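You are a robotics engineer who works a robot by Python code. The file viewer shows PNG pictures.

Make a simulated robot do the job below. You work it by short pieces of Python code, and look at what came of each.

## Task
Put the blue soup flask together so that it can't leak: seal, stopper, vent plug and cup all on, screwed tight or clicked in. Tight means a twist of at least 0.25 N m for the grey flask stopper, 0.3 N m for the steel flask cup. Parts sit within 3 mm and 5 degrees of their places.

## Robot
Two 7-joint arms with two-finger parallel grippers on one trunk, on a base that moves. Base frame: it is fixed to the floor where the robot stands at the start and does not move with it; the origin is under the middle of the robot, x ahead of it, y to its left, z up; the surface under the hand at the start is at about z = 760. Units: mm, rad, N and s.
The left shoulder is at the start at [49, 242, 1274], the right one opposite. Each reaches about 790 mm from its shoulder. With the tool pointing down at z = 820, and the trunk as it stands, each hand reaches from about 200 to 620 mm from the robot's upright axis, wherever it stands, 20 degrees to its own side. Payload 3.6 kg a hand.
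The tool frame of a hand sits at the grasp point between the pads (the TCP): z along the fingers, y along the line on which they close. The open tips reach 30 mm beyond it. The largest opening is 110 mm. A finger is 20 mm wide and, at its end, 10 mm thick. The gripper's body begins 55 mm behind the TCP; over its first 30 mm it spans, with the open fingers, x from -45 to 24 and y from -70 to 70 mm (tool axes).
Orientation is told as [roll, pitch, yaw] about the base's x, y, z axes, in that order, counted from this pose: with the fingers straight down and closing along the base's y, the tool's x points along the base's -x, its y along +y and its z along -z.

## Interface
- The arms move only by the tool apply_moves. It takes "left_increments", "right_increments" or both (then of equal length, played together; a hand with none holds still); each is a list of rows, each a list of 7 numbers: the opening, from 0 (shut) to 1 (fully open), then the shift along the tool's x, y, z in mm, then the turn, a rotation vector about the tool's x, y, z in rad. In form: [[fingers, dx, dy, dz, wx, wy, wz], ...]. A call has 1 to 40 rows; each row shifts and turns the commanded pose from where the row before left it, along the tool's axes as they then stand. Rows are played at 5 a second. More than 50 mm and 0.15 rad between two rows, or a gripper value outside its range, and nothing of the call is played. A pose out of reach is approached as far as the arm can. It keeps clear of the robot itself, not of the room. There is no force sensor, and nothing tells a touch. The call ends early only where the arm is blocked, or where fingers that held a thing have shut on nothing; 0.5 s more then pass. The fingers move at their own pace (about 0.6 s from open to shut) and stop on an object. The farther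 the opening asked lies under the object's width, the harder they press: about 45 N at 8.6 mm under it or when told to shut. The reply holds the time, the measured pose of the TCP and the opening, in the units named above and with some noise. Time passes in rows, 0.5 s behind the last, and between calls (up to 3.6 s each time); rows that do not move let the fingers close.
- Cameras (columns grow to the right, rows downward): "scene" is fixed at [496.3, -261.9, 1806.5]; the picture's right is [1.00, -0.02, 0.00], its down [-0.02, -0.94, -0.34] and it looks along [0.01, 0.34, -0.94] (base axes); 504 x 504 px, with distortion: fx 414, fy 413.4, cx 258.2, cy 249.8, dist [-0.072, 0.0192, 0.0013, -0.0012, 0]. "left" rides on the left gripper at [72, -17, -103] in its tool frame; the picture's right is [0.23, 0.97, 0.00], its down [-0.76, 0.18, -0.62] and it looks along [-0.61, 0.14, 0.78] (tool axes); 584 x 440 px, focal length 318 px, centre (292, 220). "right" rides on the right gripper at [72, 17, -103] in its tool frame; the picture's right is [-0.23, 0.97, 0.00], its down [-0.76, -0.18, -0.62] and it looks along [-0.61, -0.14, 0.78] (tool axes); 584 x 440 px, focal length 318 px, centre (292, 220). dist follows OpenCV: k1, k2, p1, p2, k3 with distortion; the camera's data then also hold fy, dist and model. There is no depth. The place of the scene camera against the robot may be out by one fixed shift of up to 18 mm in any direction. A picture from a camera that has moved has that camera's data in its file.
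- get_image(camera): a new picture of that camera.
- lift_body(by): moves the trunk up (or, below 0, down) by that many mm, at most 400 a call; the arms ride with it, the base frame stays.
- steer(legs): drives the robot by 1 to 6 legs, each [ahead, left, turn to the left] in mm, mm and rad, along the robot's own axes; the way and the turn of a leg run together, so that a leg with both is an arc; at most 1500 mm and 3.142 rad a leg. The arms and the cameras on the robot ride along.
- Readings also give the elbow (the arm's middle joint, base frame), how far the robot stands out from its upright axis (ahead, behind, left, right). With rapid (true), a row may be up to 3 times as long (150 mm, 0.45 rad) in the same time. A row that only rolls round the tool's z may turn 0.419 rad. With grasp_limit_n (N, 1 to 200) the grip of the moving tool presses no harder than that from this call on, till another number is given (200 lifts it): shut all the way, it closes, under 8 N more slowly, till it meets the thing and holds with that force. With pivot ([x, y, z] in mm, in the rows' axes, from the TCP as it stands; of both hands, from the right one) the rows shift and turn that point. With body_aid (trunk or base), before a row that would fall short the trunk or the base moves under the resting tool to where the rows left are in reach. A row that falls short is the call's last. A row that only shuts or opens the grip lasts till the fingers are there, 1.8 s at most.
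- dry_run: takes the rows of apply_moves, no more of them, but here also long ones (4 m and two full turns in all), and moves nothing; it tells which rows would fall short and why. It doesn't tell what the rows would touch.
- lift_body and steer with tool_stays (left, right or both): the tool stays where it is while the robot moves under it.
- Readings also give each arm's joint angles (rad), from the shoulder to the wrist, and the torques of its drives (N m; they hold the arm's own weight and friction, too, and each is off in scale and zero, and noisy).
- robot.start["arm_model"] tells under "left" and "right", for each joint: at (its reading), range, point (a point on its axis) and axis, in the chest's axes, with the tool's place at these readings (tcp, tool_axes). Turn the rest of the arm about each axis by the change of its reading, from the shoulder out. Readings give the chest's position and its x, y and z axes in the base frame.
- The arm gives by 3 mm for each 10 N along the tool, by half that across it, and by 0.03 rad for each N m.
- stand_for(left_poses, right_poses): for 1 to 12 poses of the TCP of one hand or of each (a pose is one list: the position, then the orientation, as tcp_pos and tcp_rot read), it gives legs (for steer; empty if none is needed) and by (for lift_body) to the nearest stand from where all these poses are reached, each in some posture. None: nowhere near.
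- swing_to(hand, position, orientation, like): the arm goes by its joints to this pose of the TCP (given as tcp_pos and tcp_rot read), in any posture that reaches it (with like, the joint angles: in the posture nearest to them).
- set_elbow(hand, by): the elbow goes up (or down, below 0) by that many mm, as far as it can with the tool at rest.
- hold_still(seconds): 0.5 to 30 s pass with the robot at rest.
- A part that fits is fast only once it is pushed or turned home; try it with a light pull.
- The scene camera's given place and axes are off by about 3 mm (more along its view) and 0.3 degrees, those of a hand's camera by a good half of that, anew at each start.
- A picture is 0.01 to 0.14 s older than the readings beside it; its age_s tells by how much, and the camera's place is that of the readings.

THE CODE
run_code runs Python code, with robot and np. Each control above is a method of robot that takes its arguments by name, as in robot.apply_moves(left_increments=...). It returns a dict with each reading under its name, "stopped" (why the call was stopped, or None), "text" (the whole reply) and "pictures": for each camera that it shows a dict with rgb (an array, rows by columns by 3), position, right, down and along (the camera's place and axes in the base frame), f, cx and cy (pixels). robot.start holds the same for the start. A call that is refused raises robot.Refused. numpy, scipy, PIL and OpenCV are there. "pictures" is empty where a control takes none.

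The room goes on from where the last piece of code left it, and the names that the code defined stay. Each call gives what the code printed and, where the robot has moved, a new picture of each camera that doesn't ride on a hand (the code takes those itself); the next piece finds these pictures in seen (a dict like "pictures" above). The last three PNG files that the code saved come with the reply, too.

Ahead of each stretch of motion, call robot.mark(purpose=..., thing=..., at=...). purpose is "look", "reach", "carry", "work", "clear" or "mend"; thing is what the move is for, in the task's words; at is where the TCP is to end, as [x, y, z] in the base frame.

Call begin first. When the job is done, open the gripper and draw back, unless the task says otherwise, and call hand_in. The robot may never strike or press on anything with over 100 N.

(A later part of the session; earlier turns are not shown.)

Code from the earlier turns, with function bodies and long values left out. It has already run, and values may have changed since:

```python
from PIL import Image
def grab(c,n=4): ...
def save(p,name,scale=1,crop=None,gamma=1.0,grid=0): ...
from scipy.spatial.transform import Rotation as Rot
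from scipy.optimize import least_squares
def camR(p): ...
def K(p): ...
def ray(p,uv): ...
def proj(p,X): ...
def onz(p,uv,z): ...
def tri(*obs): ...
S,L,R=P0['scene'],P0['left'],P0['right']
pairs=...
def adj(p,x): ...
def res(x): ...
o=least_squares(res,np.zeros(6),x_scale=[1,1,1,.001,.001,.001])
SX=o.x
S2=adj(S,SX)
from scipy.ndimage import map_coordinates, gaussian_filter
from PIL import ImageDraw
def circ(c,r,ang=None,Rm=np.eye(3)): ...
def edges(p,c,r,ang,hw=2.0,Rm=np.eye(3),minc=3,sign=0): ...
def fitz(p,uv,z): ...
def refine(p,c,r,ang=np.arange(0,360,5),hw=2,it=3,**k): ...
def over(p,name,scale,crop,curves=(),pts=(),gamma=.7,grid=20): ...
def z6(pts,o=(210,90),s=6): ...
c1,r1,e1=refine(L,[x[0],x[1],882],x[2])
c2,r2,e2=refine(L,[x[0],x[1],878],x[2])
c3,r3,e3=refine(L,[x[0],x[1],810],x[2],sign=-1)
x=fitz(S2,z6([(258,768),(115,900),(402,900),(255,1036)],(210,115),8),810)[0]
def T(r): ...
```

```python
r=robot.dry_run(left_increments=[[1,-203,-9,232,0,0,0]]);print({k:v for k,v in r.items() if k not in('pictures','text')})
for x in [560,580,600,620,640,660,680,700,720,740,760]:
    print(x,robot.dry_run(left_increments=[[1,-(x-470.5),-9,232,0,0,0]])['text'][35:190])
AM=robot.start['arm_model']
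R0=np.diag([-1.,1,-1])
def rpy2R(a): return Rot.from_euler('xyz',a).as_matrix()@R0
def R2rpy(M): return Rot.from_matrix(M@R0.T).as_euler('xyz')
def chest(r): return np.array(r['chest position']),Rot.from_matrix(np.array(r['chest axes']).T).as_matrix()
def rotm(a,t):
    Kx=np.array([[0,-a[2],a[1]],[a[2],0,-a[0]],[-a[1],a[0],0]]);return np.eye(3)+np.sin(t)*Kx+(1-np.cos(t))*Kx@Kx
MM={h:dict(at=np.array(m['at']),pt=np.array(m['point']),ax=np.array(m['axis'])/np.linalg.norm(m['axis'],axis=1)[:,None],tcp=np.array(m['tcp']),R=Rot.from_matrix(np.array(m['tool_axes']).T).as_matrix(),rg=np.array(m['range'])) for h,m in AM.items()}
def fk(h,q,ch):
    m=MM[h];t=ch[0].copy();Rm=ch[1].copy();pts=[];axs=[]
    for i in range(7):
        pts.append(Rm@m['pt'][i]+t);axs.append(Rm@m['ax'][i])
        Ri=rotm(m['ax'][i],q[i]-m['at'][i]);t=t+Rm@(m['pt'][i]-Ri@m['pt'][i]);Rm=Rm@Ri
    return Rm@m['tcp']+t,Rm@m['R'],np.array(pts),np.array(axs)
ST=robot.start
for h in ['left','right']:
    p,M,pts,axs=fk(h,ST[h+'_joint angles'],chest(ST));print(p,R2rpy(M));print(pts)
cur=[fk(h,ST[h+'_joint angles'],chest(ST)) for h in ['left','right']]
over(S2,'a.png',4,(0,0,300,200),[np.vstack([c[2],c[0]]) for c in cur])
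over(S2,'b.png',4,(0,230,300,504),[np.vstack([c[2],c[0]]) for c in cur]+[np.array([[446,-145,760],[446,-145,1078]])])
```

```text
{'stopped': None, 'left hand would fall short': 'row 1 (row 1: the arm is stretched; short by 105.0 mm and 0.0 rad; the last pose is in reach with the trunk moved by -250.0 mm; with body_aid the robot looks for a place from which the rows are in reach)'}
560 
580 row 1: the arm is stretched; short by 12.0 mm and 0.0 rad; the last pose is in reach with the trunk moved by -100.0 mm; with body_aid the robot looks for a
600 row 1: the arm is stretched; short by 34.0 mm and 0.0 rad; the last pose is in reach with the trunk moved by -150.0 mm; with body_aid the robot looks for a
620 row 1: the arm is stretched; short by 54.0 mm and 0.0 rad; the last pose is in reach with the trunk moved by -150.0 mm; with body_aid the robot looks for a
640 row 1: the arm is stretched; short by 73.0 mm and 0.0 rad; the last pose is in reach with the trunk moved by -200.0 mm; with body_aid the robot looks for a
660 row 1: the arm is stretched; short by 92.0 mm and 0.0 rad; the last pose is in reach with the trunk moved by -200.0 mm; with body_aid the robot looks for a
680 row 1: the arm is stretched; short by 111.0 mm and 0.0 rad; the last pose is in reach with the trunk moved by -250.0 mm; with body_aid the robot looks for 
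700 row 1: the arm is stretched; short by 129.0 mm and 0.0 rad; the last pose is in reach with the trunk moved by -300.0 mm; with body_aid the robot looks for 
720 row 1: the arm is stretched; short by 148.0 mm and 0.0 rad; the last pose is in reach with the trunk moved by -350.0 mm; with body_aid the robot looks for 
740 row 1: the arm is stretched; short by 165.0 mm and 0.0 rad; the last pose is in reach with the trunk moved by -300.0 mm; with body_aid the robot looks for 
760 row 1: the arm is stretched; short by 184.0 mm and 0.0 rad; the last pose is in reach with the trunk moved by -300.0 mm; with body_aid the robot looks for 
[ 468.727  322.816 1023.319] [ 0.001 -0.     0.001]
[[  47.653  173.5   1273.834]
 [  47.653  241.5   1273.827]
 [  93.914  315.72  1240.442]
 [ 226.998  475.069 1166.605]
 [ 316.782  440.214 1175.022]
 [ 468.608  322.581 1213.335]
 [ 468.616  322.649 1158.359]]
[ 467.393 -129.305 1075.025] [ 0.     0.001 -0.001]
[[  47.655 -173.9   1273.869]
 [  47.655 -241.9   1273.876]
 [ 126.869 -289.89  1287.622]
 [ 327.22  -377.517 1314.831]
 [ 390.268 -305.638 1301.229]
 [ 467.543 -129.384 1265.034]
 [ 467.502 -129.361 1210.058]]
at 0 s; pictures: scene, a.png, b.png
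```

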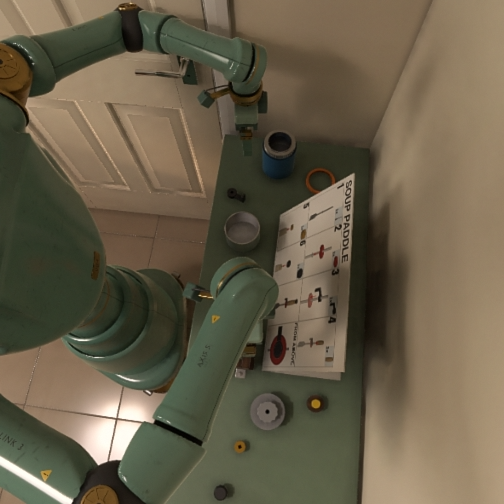

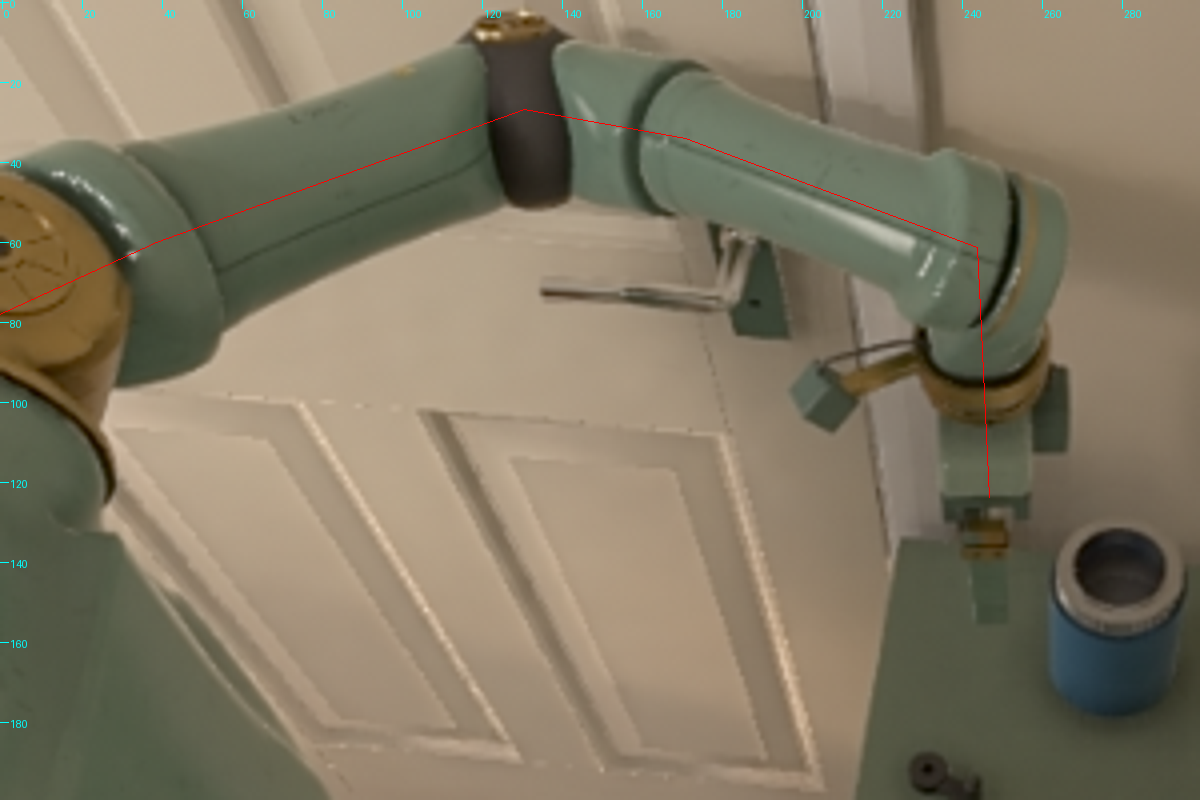

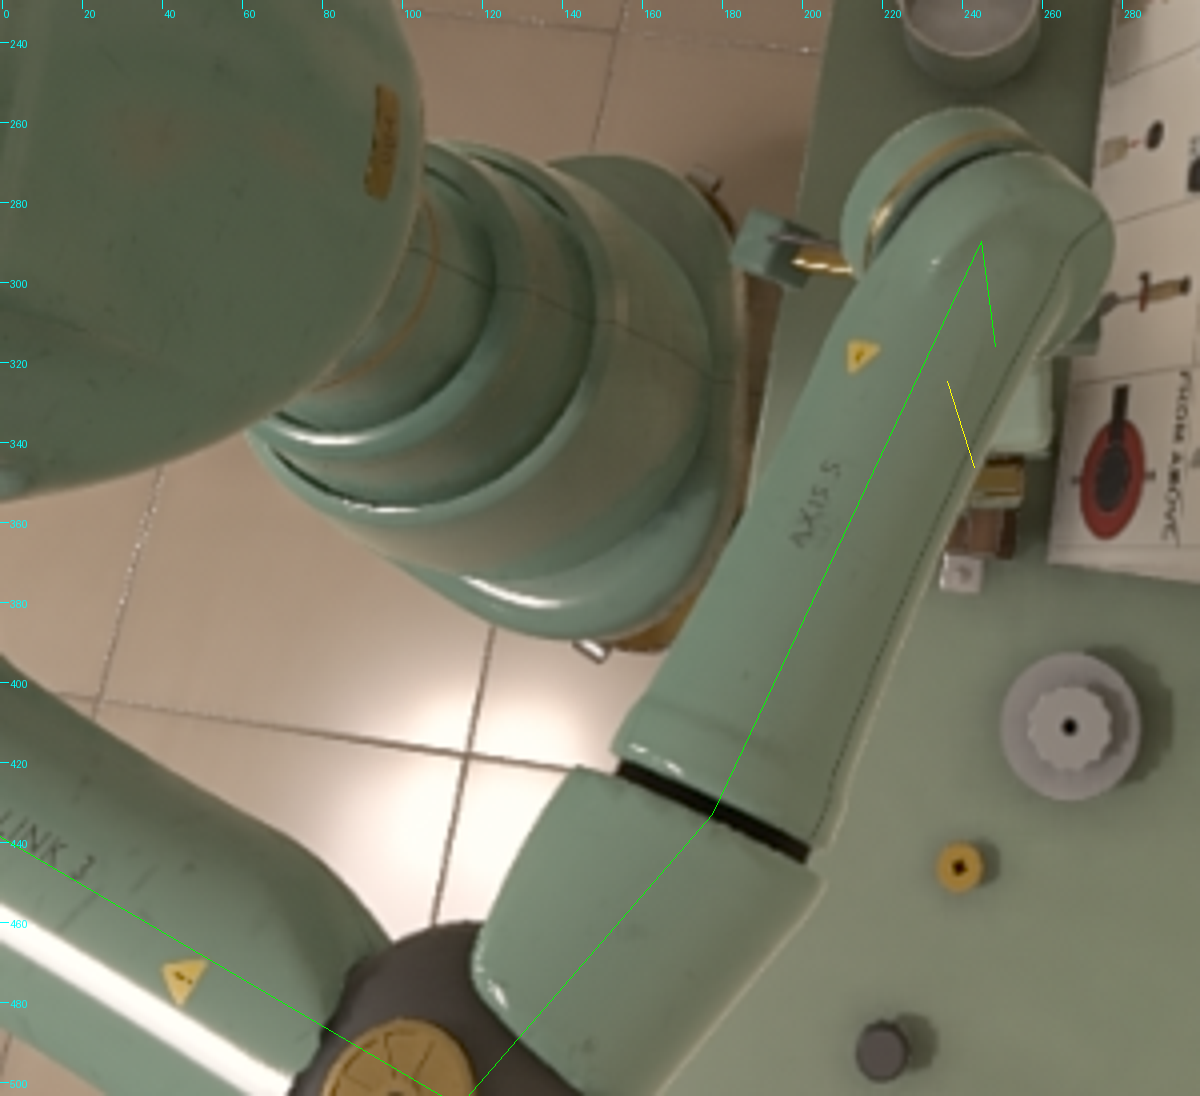

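```python
from scipy.spatial.transform import Slerp
from scipy.ndimage import gaussian_filter1d
D=np.radians
def down(yaw): return rpy2R([0,0,D(yaw)])
def side(h,pitch=0):   # camera up, approach heading h, pitched down
    z=np.array([np.cos(D(h))*np.cos(D(pitch)),np.sin(D(h))*np.cos(D(pitch)),-np.sin(D(pitch))]);y=np.array([np.sin(D(h)),-np.cos(D(h)),0]);return np.c_[np.cross(y,z),y,z]
def meas(h,r=None):
    r=r or ST; return np.array(r[h+'_tcp_pos']),rpy2R(r[h+'_tcp_rot'])
CMD={h:[meas(h)[0],meas(h)[1],1.0] for h in['left','right']}
def dense(start,wps,v,w,blend):
    W=[start]+[[np.array(a[0],float),a[1],a[2]] for a in wps];t=[0]
    for i,(a,b) in enumerate(zip(W[:-1],W[1:])):
        vv=wps[i][3] if len(wps[i])>3 else v
        t.append(t[-1]+max(np.linalg.norm(b[0]-a[0])/vv,Rot.from_matrix(a[1].T@b[1]).magnitude()/w,0.3))
    dt=0.05;tt=np.arange(-2.5*blend,t[-1]+2.5*blend+dt,dt);tc=np.clip(tt,0,t[-1])
    X=np.array([np.interp(tc,t,[np.r_[a[0],a[2]][k] for a in W]) for k in range(4)]).T
    Q=Slerp(t,Rot.from_matrix([a[1] for a in W]))(tc).as_quat()
    for i in range(1,len(Q)):
        if Q[i]@Q[i-1]<0:Q[i]*=-1
    Y=gaussian_filter1d(np.c_[X,Q],blend/dt,axis=0,mode='nearest',truncate=2.4)
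    return Y,tt[-1]-tt[0]
def plan(left=None,right=None,v=35,w=0.14,blend=0.7,start=None,n=None):
    start=start or CMD
    dn={h:dense(start[h],x,v,w,blend) for h,x in(('left',left),('right',right)) if x}
    N=n or int(np.ceil(max(d[1] for d in dn.values())));out={}
    for h,(Y,_) in dn.items():
        idx=np.linspace(0,len(Y)-1,N+1)[1:];Z=np.array([np.interp(idx,np.arange(len(Y)),Y[:,k]) for k in range(8)]).T
        out[h]=[[z[:3],Rot.from_quat(z[4:]).as_matrix(),float(np.clip(z[3],0,1))] for z in Z]
    return out
def rows(h,poses):
    p,M,_=CMD[h];o=[]
    for a in poses:
        o.append([round(a[2],5)]+list(map(float,M.T@(a[0]-p)))+list(map(float,Rot.from_matrix(M.T@a[1]).as_rotvec())));p,M=a[0],a[1]
    return o
LOG=[]
def show(r,hs=('left','right')):
    print('t',r['t'],'stopped',r['stopped'],'chest',r['chest position'],r['chest axes'][0])
    for h in hs:
        p,M=meas(h,r)
        print(h,p,np.degrees(R2rpy(M)).round(1),'w',r[h+'_width'],'err',(p-CMD[h][0]).round(1),Rot.from_matrix(M@CMD[h][1].T).as_rotvec().round(3),'elbow',r[h+'_elbow']);print('   q',r[h+'_joint angles'],'tau',r[h+'_joint torques'])
def run(pl,quiet=False,**kw):
    global ST
    N=len(next(iter(pl.values())))
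    for i in range(0,N,40):
        r=robot.apply_moves(**{h+'_increments':rows(h,x[i:i+40]) for h,x in pl.items()},**kw);ST=r;LOG.append({k:v for k,v in r.items() if k!='pictures'})
        for h,x in pl.items(): CMD[h]=list(x[i:i+40][-1])
        if r['stopped'] or 'short' in r['text']: print('!!',r['text']);break
    if not quiet: show(r,pl.keys())
    return r
def dry(pl): print(robot.dry_run(**{h+'_increments':rows(h,x[:40]) for h,x in pl.items()})['text'])
def ikstep(h,q,ch,p,M,it=12):
    q=np.array(q,float)
    for i in range(it):
        tp,tM,pts,axs=fk(h,q,ch);e=np.r_[(p-tp)/1000,Rot.from_matrix(M@tM.T).as_rotvec()*.3]
        if np.linalg.norm(e)<1e-4:break
        J=np.r_[np.cross(axs,tp-pts).T/1000,axs.T*.3];dq=J.T@np.linalg.solve(J@J.T+1e-5*np.eye(6),e)
        q=np.clip(q+dq*min(1,.3/abs(dq).max()),*MM[h]['rg'].T)
    return q,np.linalg.norm(e)*1000
def spheres(h,q,ch,op=1):
    p,M,pts,_=fk(h,q,ch);o=[]
    for t in np.linspace(.3,1,5):o.append(('upper',pts[1]+t*(pts[3]-pts[1]),48))
    for t in np.linspace(.1,1,10):o.append(('fore',pts[3]+t*(pts[5]-pts[3]),42))
    o.append(('wrist',pts[5],50));sy=-17 if h=='left' else 17
    L_=[('flange',(0,0,-140),35),('cam',(80,sy,-113),22),('box',(-30,0,-75),17),('box',(-30,0,-100),17)]
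    for y in(-48,-24,0,24,48):
        for z in(-78,-100):L_.append(('body',(0,y,z),28))
    for s in(-1,1):
        for z in(20,0,-20,-40):L_.append(('finger',(0,s*(op*55+(5 if z>0 else 9)),z),11))
    return o+[(n,p+M@np.array(c),r) for n,c,r in L_]
def dcyl(x,c,r,z0,z1):
    a=np.hypot(x[0]-c[0],x[1]-c[1])-r;b=max(z0-x[2],x[2]-z1);return np.hypot(max(a,0),max(b,0)) if max(a,b)>0 else max(a,b)
def dseg(x,a,b):
    a=np.array(a,float);b=np.array(b,float);t=np.clip((x-a)@(b-a)/((b-a)@(b-a)),0,1);return np.linalg.norm(x-a-t*(b-a))
def dcard(x):
    o=np.array([490,-204,762]);u=np.array([.144,.99,0]);v=np.array([.99*.512,-.144*.512,.859]);d=x-o
    return np.linalg.norm(d-u*np.clip(d@u,0,420)-v*np.clip(d@v,0,303))
OBS={'rod':lambda x:min(dcyl(x,(446,-145),6,760,1080),dcyl(x,(446,-145),40,760,890)),'card':dcard,
 'wall':lambda x:(547-.122*(x[0]-260)-(25 if x[0]>330 else 0)-x[1])*.99,'handle':lambda x:dseg(x,(192,504,1005),(309,490,1005))-12,
 'cup':lambda x:dcyl(x,(448.5,151.7),47,760,822),'flask':lambda x:dcyl(x,(552.7,370.7),45.5,760,883),'hook':lambda x:dcyl(x,(432,272),32,760,800),
 'table':lambda x:np.hypot(max(x[2]-760,0),max(330+.133*x[1]-x[0],0))}
def sim(pl,q0=None,ch=None,thr=45,verbose=False):
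    ch=ch or chest(ST);out={}
    for h,ps in pl.items():
        q=np.array((q0 or {}).get(h,ST[h+'_joint angles']));best={};em=0;Q=[]
        for i,(p,M,g) in enumerate(ps):
            q,e=ikstep(h,q,ch,p,M);em=max(em,e);Q.append(q)
            if verbose: print(i,p.round(),q.round(2),fk(h,q,ch)[2][3].round())
            for n,c,r in spheres(h,q,ch,max(g,.2)):
                for k,f in OBS.items():
                    d=f(c)-r
                    if d<best.get(k,(thr,))[0]:best[k]=(round(d),n,i)
        print(h,len(ps),'rows; ikerr',round(em,1),'q',q.round(2),'elbow',fk(h,q,ch)[2][3].round(),best);print('   qmin',np.min(Q,0).round(2),'qmax',np.max(Q,0).round(2));out[h]=q
    return out
pl=plan(left=[([618,318,965],down(-115),1)],right=[([490,-128,1130],down(0),1),([498,-200,1140],down(0),1),([500,-305,1140],down(0),.75)])
qq=sim(pl);dry(pl)
```

```text
left 18 rows; ikerr 0.1 q [ 1.21  0.34 -0.71  0.65  1.42 -1.96 -1.26] elbow [ 329.  328. 1166.] {'wall': (28, 'upper', 0)}
   qmin [ 1.    0.34 -0.9   0.65  1.42 -2.27 -1.26] qmax [ 1.21  0.91 -0.68  1.72  2.01 -1.96  1.43]
right 18 rows; ikerr 6.0 q [ 2.06  0.86 -1.99  1.6  -1.86  1.77 -3.  ] elbow [ 257. -461. 1352.] {'rod': (31, 'finger', 0)}
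   qmin [ 1.82  0.52 -1.99  1.6  -1.95  1.66 -3.  ] qmax [ 2.06  0.86 -1.81  1.72 -1.86  1.8  -2.48]
every row is in reach
at 0 s; pictures: scene
```

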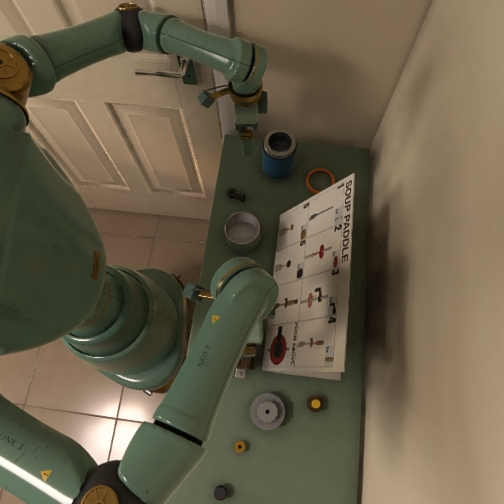

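```python
pl=plan(left=[([620,318,970],down(-115),1)],right=[([490,-128,1130],down(0),1),([498,-200,1140],down(-12),1),([500,-305,1140],down(-30),.75)])
robot.mark(purpose='reach',thing='seal (left hand) and grey flask stopper (right hand)',at=[620,318,970])
r=run(pl);print(r['text']);print(r['pictures'].keys())
def look(*cs,n=4,sv=True):
    o={}
    for c in cs:
        p=grab(c,n)
        if c=='scene': p=adj(p,SX)
        else: p['tcp']=meas(c); p['cmd']=list(CMD[c])
        o[c]=p
        if sv: save(p,c+'.png',2.4 if c=='scene' else 2,None,.7,20)
    return o
P1=look('scene','left','right')
```

```text
t 4.1 stopped None chest [28.5, -0.2, 1274.8] [0.9968, 0.0, -0.0805]
left [619.6 317.6 969.2] [  -0.1   -0.2 -114.6] w 110.0 err [-0.4 -0.4 -0.8] [-0.003  0.003  0.007] elbow [330.8, 327.8, 1167.0]
   q [1.223, 0.344, -0.728, 0.644, 1.442, -1.974, -1.244] tau [18.99, 2.42, 1.87, 5.04, -0.06, -0.17, -0.13]
right [ 501.  -305.6 1139.8] [  0.1   0.1 -29.6] w 82.1 err [ 1.  -0.6 -0.2] [ 0.002 -0.     0.007] elbow [257.9, -465.4, 1338.8]
   q [2.0, 0.88, -1.899, 1.599, -1.923, 1.827, -2.524] tau [19.67, -2.09, 8.22, -0.85, 0.15, 0.08, -0.07]
t: 4.1
left_tcp_pos: [619.6, 317.6, 969.2]
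left_tcp_rot: [-0.002, -0.004, -2.0]
left_width: 110.0
left_joint angles: [1.223, 0.344, -0.728, 0.644, 1.442, -1.974, -1.244]
left_joint torques: [18.99, 2.42, 1.87, 5.04, -0.06, -0.17, -0.13]
left_elbow: [330.8, 327.8, 1167.0]
right_tcp_pos: [501.0, -305.6, 1139.8]
right_tcp_rot: [0.002, 0.001, -0.517]
right_width: 82.1
right_joint angles: [2.0, 0.88, -1.899, 1.599, -1.923, 1.827, -2.524]
right_joint torques: [19.67, -2.09, 8.22, -0.85, 0.15, 0.08, -0.07]
right_elbow: [257.9, -465.4, 1338.8]
left joints allow a turn about the tool's z of: [1.745, -4.189]
right joints allow a turn about the tool's z of: [5.934, -0.524]
trunk travel left (down, up): [-389.0, 374.0]
robot x, y, heading: [1.8, 1.1, -0.005]
stands out: [689.0, 270.0, 416.0, 538.0]
chest position: [28.5, -0.2, 1274.8]
chest axes: [[0.9968, 0.0, -0.0805], [0.0, 1.0, 0.0], [0.0805, 0.0, 0.9968]]
dict_keys([])
at 4 s; pictures: scene, scene.png, left.png, right.png
```

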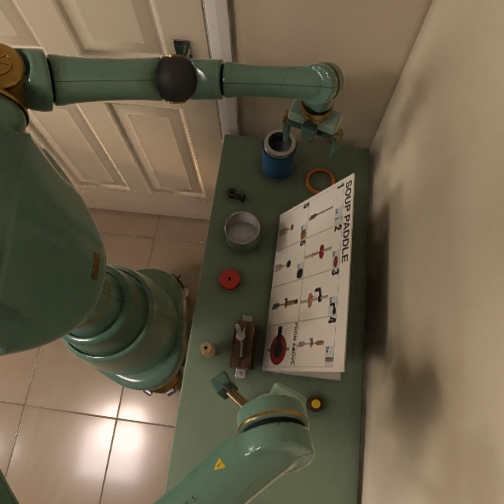

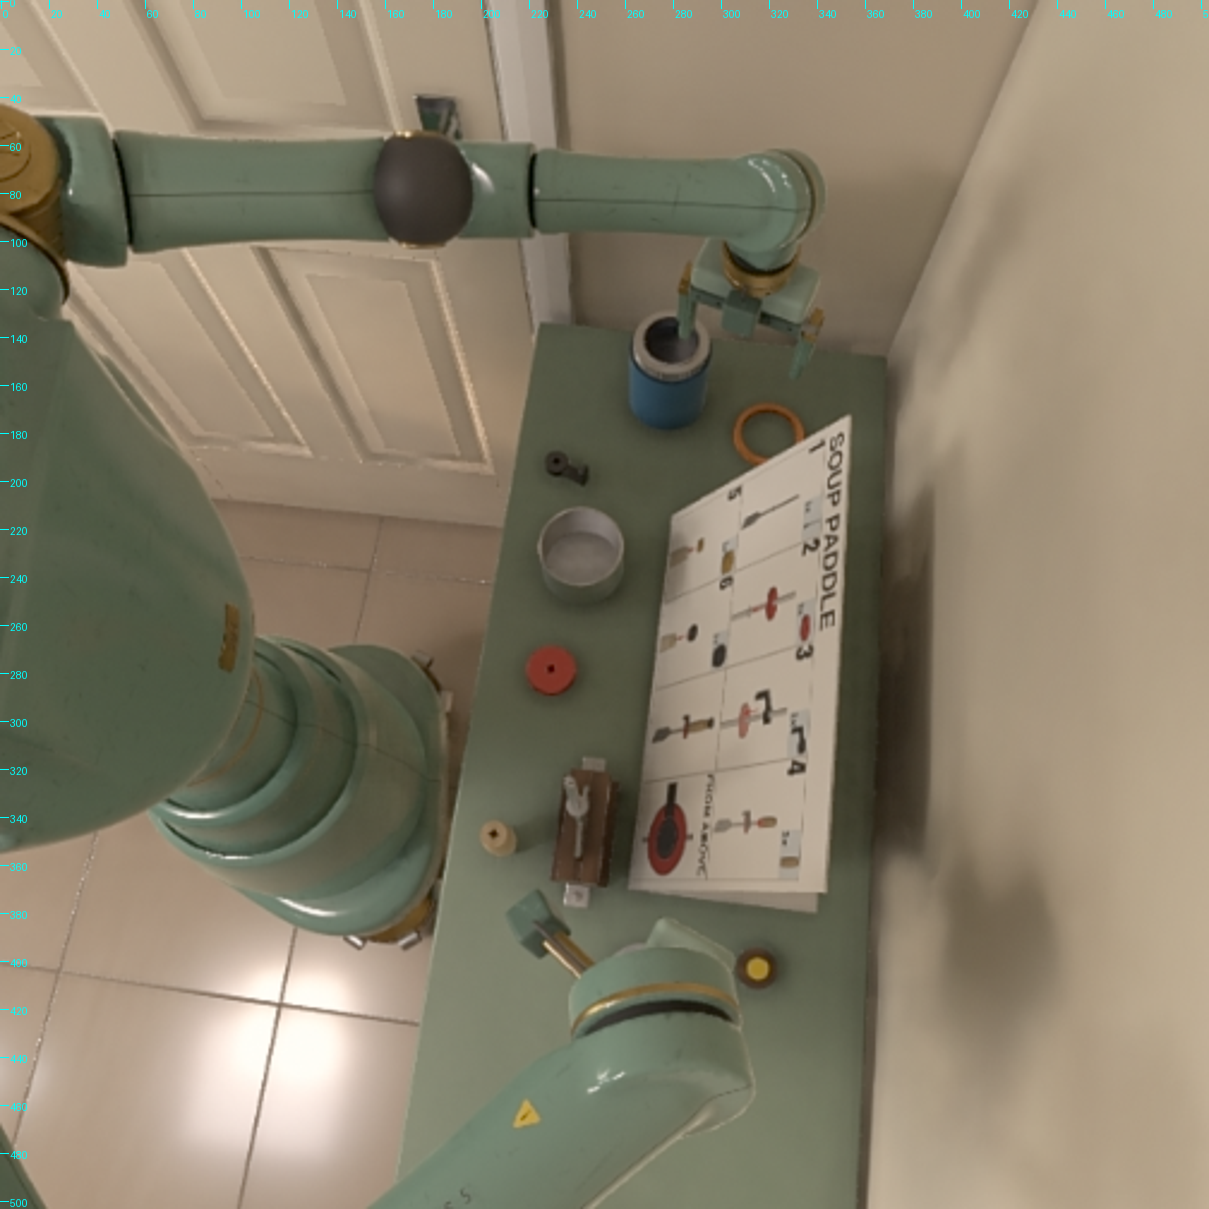

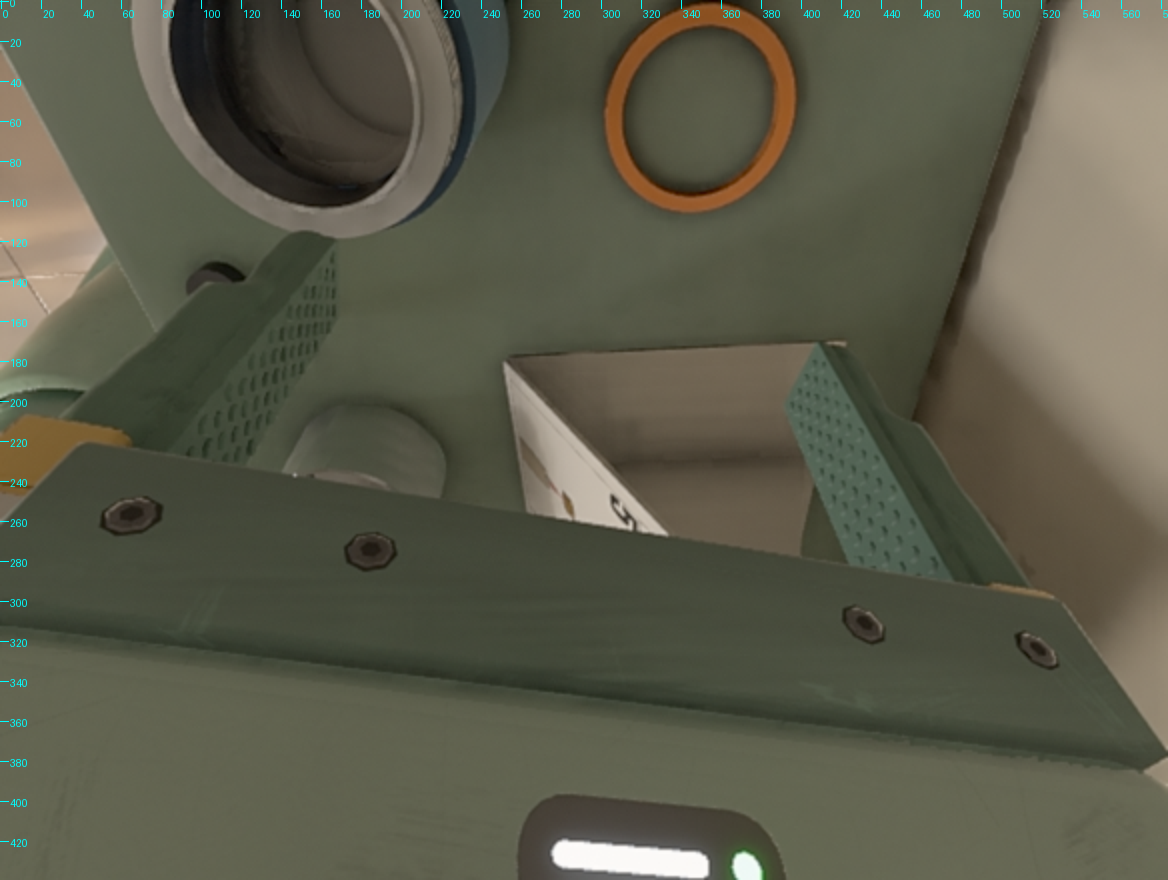

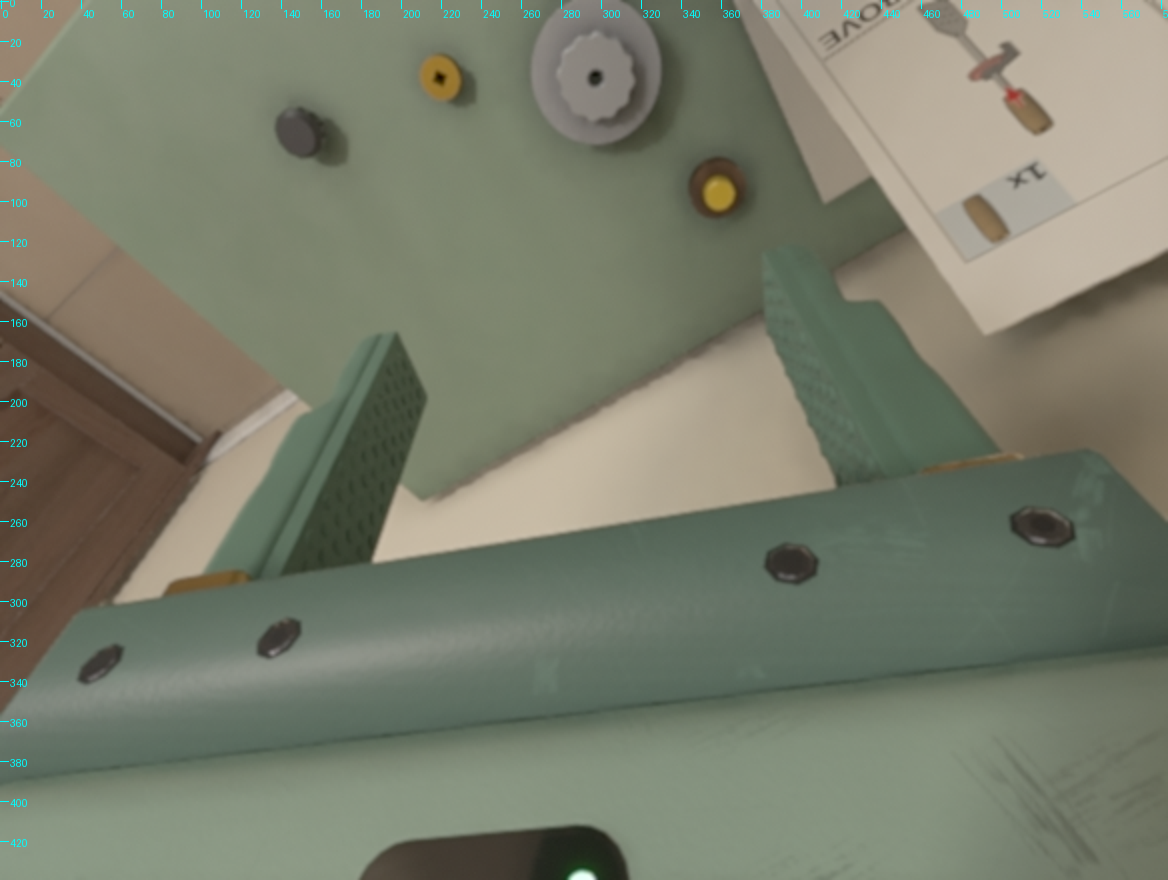

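```python
S1,L1,R1=P1['scene'],P1['left'],P1['right']
L['tcp']=meas('left',robot.start);R['tcp']=meas('right',robot.start)
print('disc',onz(S1,(229,278.3),768),'handle',onz(S1,(207.5,350),780),[onz(S1,(205,347),z) for z in(820,860,900)])
print('stopper',tri((R1,(297.5,38.3)),(R,(162,117.7)),(S2,(266.9,411.1))))
print('plug',tri((R1,(359,96.7)),(R,(211.7,186.8)),(S2,(315.4,403.2))))
print('card top R',tri((R1,(492,167)),(S2,(344,371.5))),'base',tri((R1,(412,101)),(S2,(340,380))))
print('table corner',onz(R1,(210,250),760))
for p in(L,L1,R,R1):
    t,M=p['tcp'];print(M.T@(p['position']-t),(camR(p)@M).ravel())
for p in(L1,):
    t,M=p['tcp'];print(proj(p,[t+M@np.array(a) for a in[(10,-55,30),(-10,-55,30),(10,55,30),(-10,55,30)]]))
x=fitz(L1,z6([(710,2),(605,115),(797,95),(690,212)],(0,0),2),765)[0];print(x)
cr,rr,er=refine(L1,[x[0],x[1],765],x[2])
x=fitz(L1,z6([(710,27),(623,112),(774,95),(695,192)],(0,0),2),765)[0];print(x)
cri,rri,eri=refine(L1,[x[0],x[1],765],x[2])
cf,rf,ef=refine(L1,c1,r1,hw=5)
for z in(878,880,882,884,886):print(z,fitz(L,e1,z)[0],fitz(L1,ef,z)[0])
over(L1,'a.png',9,(290,0,410,115),[circ(cr,rr),circ(cri,rri)],[er,eri],grid=10)
over(L1,'b.png',6,(60,0,260,170),[circ(cf,rf)],[ef],grid=10)
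save(L1,'c.png',10,(370,155,450,235),.7,5)
```

```text
disc [411.086  29.88  768.   ] handle [ 359.678 -154.665  780.   ] [array([ 358.51 , -152.018,  820.   ]), array([ 363.601, -156.729,  860.   ]), array([ 368.691, -161.441,  900.   ])]
stopper (array([ 500.257, -297.798,  798.804]), [array([-0.4,  0.6]), array([0.4, 0.2]), array([-0.2, -0.2])])
plug (array([ 615.025, -283.858,  782.337]), [array([-0.1,  0.4]), array([ 0.1, -0.1]), array([-0.1, -0.1])])
card top R (array([ 640.946, -225.453, 1022.402]), [array([-1.3,  0.9]), array([-0.1, -0.6])]) base (array([ 681.676, -231.346,  759.92 ]), [array([-0.5,  0.5]), array([-0.1, -0.4])])
table corner [ 668.6   -695.532  760.   ]
[  71.766  -17.147 -103.283] [ 0.231  0.973  0.    -0.761  0.181 -0.623 -0.606  0.144  0.782]
[  72.359  -14.929 -104.261] [ 0.226  0.974 -0.    -0.761  0.177 -0.624 -0.607  0.141  0.782]
[  71.33    15.057 -101.2  ] [-0.224  0.975  0.001 -0.763 -0.175 -0.622 -0.606 -0.14   0.783]
[  71.896   16.21  -101.896] [-0.228  0.974  0.002 -0.763 -0.177 -0.622 -0.605 -0.143  0.783]
[[168.747 119.532]
 [169.137 160.129]
 [404.341 170.247]
 [387.331 203.277]]
[672.559 317.067  41.819]
fit [672.367 316.742 765.   ] 41.39 sd 0.1 n 66
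[671.688 317.724  32.97 ]
fit [672.346 316.763 765.   ] 34.24 sd 0.28 n 67
fit [553.279 372.712 882.   ] 31.3 sd 0.08 n 50
878 [555.149 371.631  31.464] [551.538 372.353  31.957]
880 [553.888 371.102  31.211] [552.409 372.533  31.629]
882 [552.628 370.573  30.957] [553.279 372.712  31.302]
884 [551.368 370.045  30.704] [554.15  372.892  30.975]
886 [550.108 369.516  30.451] [555.02  373.072  30.647]
at 4 s; pictures: a.png, b.png, c.png
```

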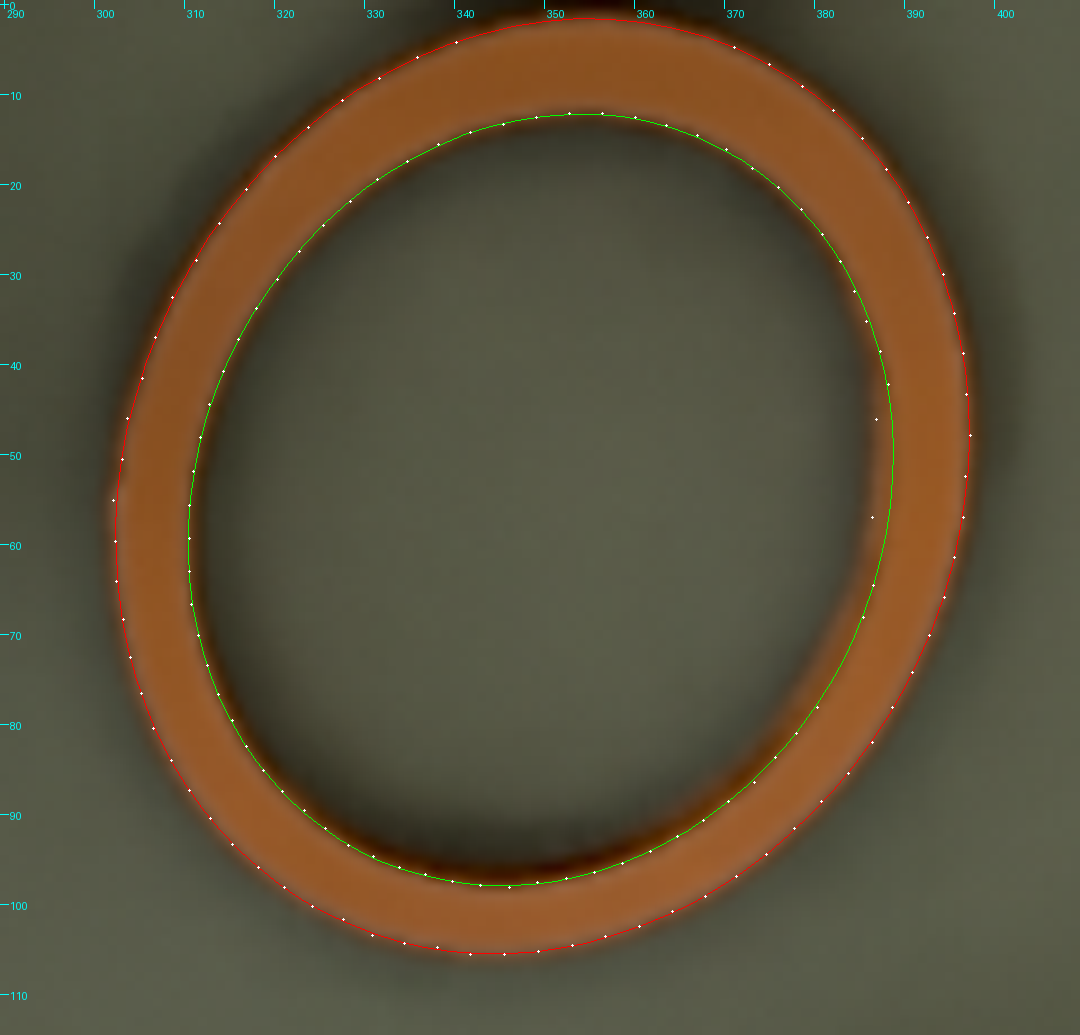

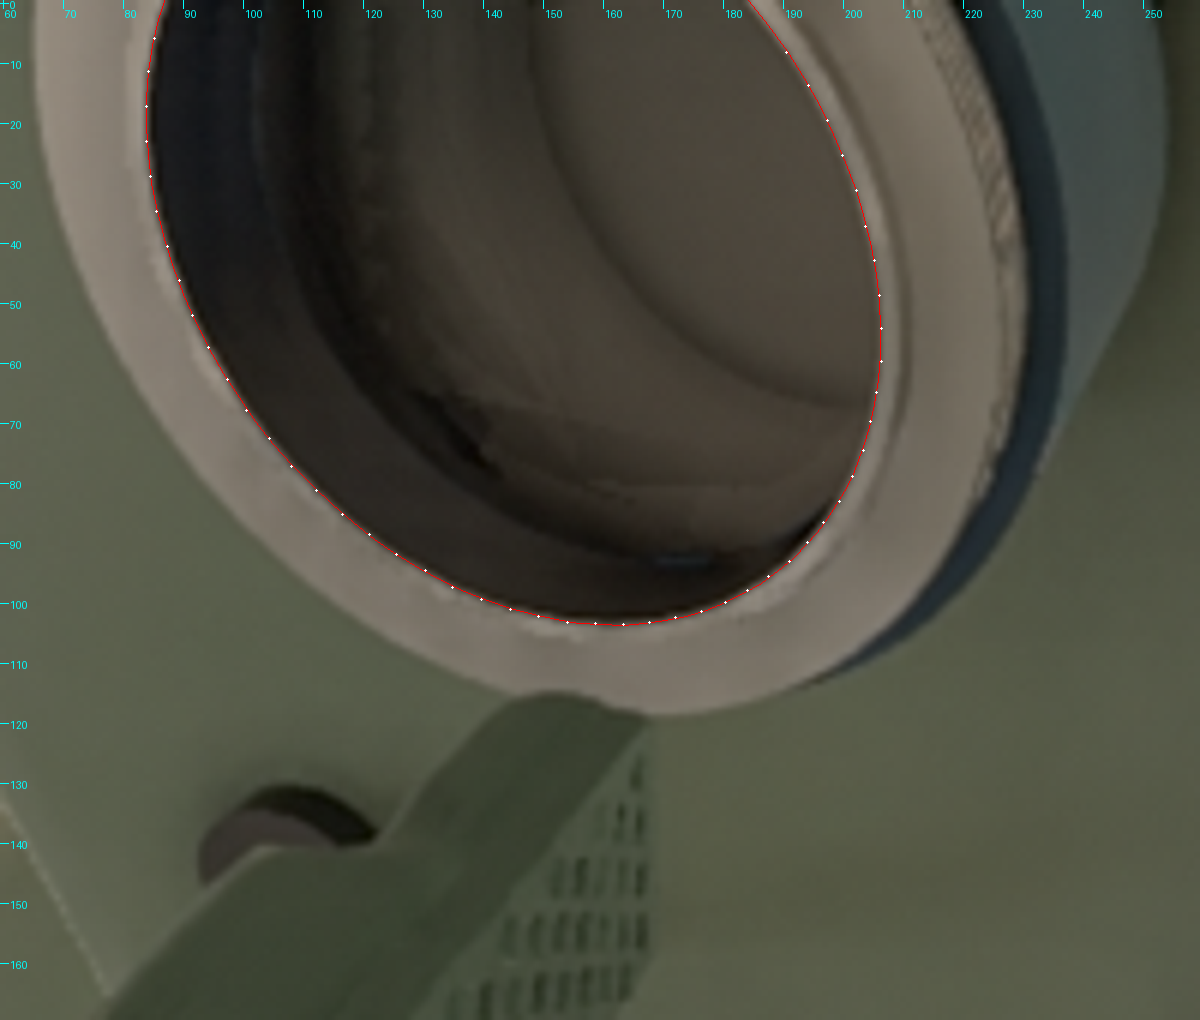

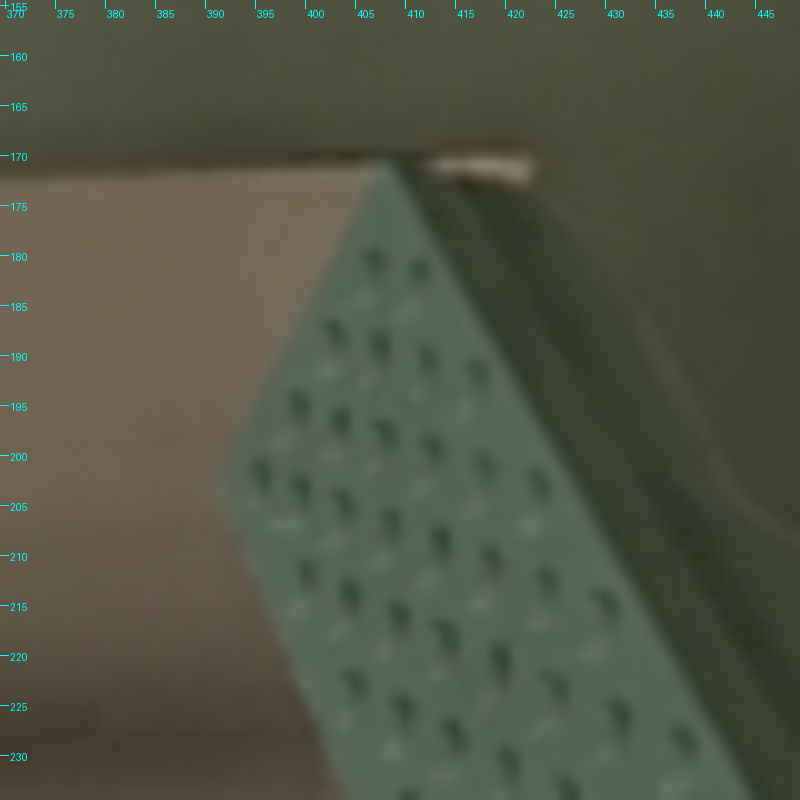

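```python
ps=[robot.get_image(camera='left')['pictures']['left'] for i in range(6)]
for p in ps: print(p['position'],p['along'],p['right'])
def mount(h):
    s=-1 if h=='left' else 1
    al=np.array([-.6063,-.1418*s,.7825]);ri=np.array([-.2277*s,.9737,0]);al/=np.linalg.norm(al);ri-=al*(al@ri);ri/=np.linalg.norm(ri)
    return dict(position=np.array([72.,17*s,-103]),right=ri,down=np.cross(al,ri),along=al,f=317.9,cx=292.,cy=220.)
tips=[(10,-55,30),(-10,-55,30),(10,55,30),(-10,55,30)]
print(proj(mount('left'),tips));print(proj(mount('right'),tips))
def pair(p,c1_,c2_,name):
    a=save(p,name,10,c1_,.6,5);b=save(p,name,10,c2_,.6,5);im=Image.new('RGB',(a.width+b.width,a.height));im.paste(a,(0,0));im.paste(b,(a.width,0));im.save(name)
pair(L,(135,105,190,175),(380,155,435,225),'a.png')
pair(R,(145,155,200,225),(400,105,455,175),'b.png')
```

```text
[ 636.5  389.9 1073.2] [-0.127 -0.613 -0.779] [ 0.98  -0.2   -0.003]
[ 636.5  389.9 1073.2] [-0.127 -0.613 -0.779] [ 0.98  -0.2   -0.003]
[ 636.5  389.9 1073.2] [-0.127 -0.613 -0.779] [ 0.98  -0.2   -0.003]
[ 636.5  389.9 1073.2] [-0.127 -0.613 -0.779] [ 0.98  -0.2   -0.003]
[ 636.5  389.9 1073.2] [-0.127 -0.613 -0.779] [ 0.98  -0.2   -0.003]
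[ 636.5  389.9 1073.2] [-0.127 -0.613 -0.779] [ 0.98  -0.2   -0.003]
[[172.743 121.22 ]
 [172.731 161.935]
 [409.195 172.391]
 [391.702 205.451]]
[[174.805 172.391]
 [192.298 205.451]
 [411.257 121.22 ]
 [411.269 161.935]]
at 4 s; pictures: a.png, b.png
```

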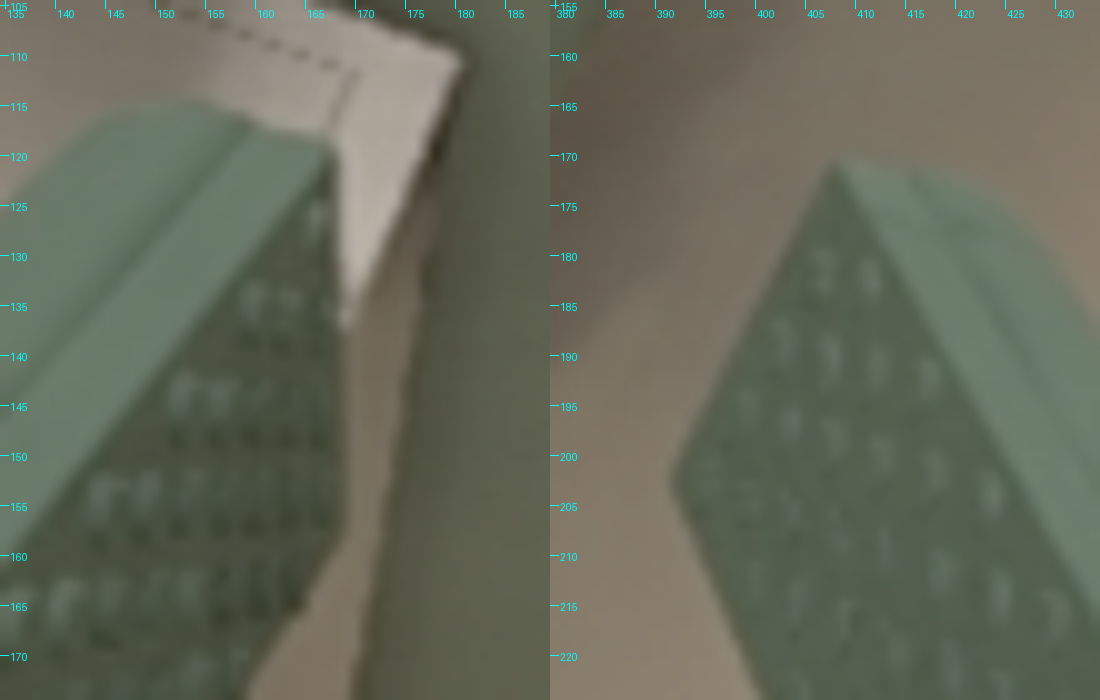

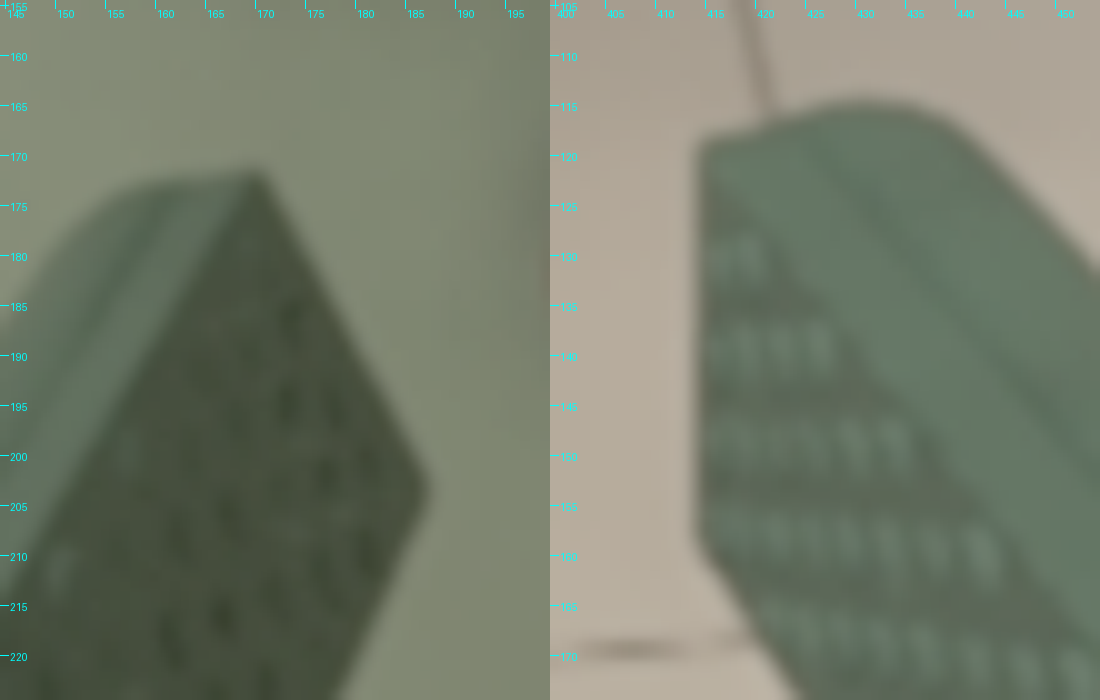

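```python
obsT={'left':[(110,[(168.3,118.7),(169,158.3),(408,170),(391.2,202.5)])],'right':[(109.9,[(170.5,171),(187.8,203.3),(413.8,118.5),(413.8,158.5)])]}
pair(R1,(170,150,225,220),(365,110,420,180),'a.png')
def blob(p,uv,rad=20):
    g=p['rgb'].mean(2);u,v=int(uv[0]),int(uv[1]);w=g[v-rad+5:v+rad-4,u-rad:u+rad+1]
    gg=p['rgb'][v-rad+5:v+rad-4,u-rad:u+rad+1];m=gg[...,1]-gg[...,0];bg=np.median(m);k=gaussian_filter(m,1)<(bg+m.min())/2+.0
    from scipy.ndimage import label,binary_fill_holes
    lb,n=label(binary_fill_holes(k));k=lb==lb[rad-5,rad];ys,xs=np.nonzero(k);return xs.mean()+u-rad,ys.mean()+v-rad+5
scr={'left':[blob(L,a) for a in[(65.5,257.5),(185.5,275),(431.5,311.5),(518,324.5)]],'right':[blob(R1,a) for a in[(50.5,332),(139.5,318.5),(395.5,281),(521,262.5)]]};print(scr)
def resm(x):
    r=[]
    for i,h in enumerate(['left','right']):
        c=adj(mount(h),x[6*i:6*i+6])
        for w,uv in obsT[h]:
            y=w/2+x[12];r+=list(((proj(c,[(10+x[13],-y,30),(-10-x[13],-y,30),(10+x[13],y,30),(-10-x[13],y,30)])-.5-uv)/.4).ravel())
        r+=list(((proj(c,[(x[17],-x[14],x[16]),(x[17],-x[15],x[16]),(x[17],x[15],x[16]),(x[17],x[14],x[16])])-.5-scr[h])/.7).ravel())
        r+=list(x[6*i:6*i+3]/1.5)+list(x[6*i+3:6*i+6]/.003)
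    return r+[x[12]/.5,x[13]/.3,(x[17]-24)/1]
o=least_squares(resm,np.r_[np.zeros(14),45,25,-65,24],x_scale=[1,1,1,.002,.002,.002]*2+[1]*6);print(o.x,np.round(o.fun,1))
```

```text
{'left': [(np.float64(65.1328320802005), np.float64(257.88972431077696)), (np.float64(184.8546511627907), np.float64(275.30523255813955)), (np.float64(431.4212765957447), np.float64(311.5702127659574)), (np.float64(518.2058823529412), np.float64(324.6411764705882))], 'right': [(np.float64(49.644230769230774), np.float64(331.875)), (np.float64(138.94117647058823), np.float64(318.97478991596637)), (np.float64(395.43131868131866), np.float64(281.45054945054943)), (np.float64(520.9732739420936), np.float64(263.02227171492206))]}
[ -0.399   1.077  -0.762  -0.001  -0.001   0.002  -1.859   0.059   1.645   0.001  -0.     -0.001   0.781  -0.322  45.623  25.023 -64.199  23.54 ] [ 0.3  0.1 -0.5  0.  -0.   0.5 -0.1 -0.5  0.2 -0.5  0.  -0.   0.1  0.4  0.1  0.1 -0.3  0.7 -0.5 -0.2 -0.4  0.6 -0.  -0.3  0.4  0.4  0.1 -0.5 -0.6
  0.4 -0.1  0.2  0.2 -0.1  0.1 -0.1 -0.1  0.  -1.2  0.   1.1  0.4 -0.1 -0.2  1.6 -1.1 -0.5]
at 4 s; pictures: a.png
```

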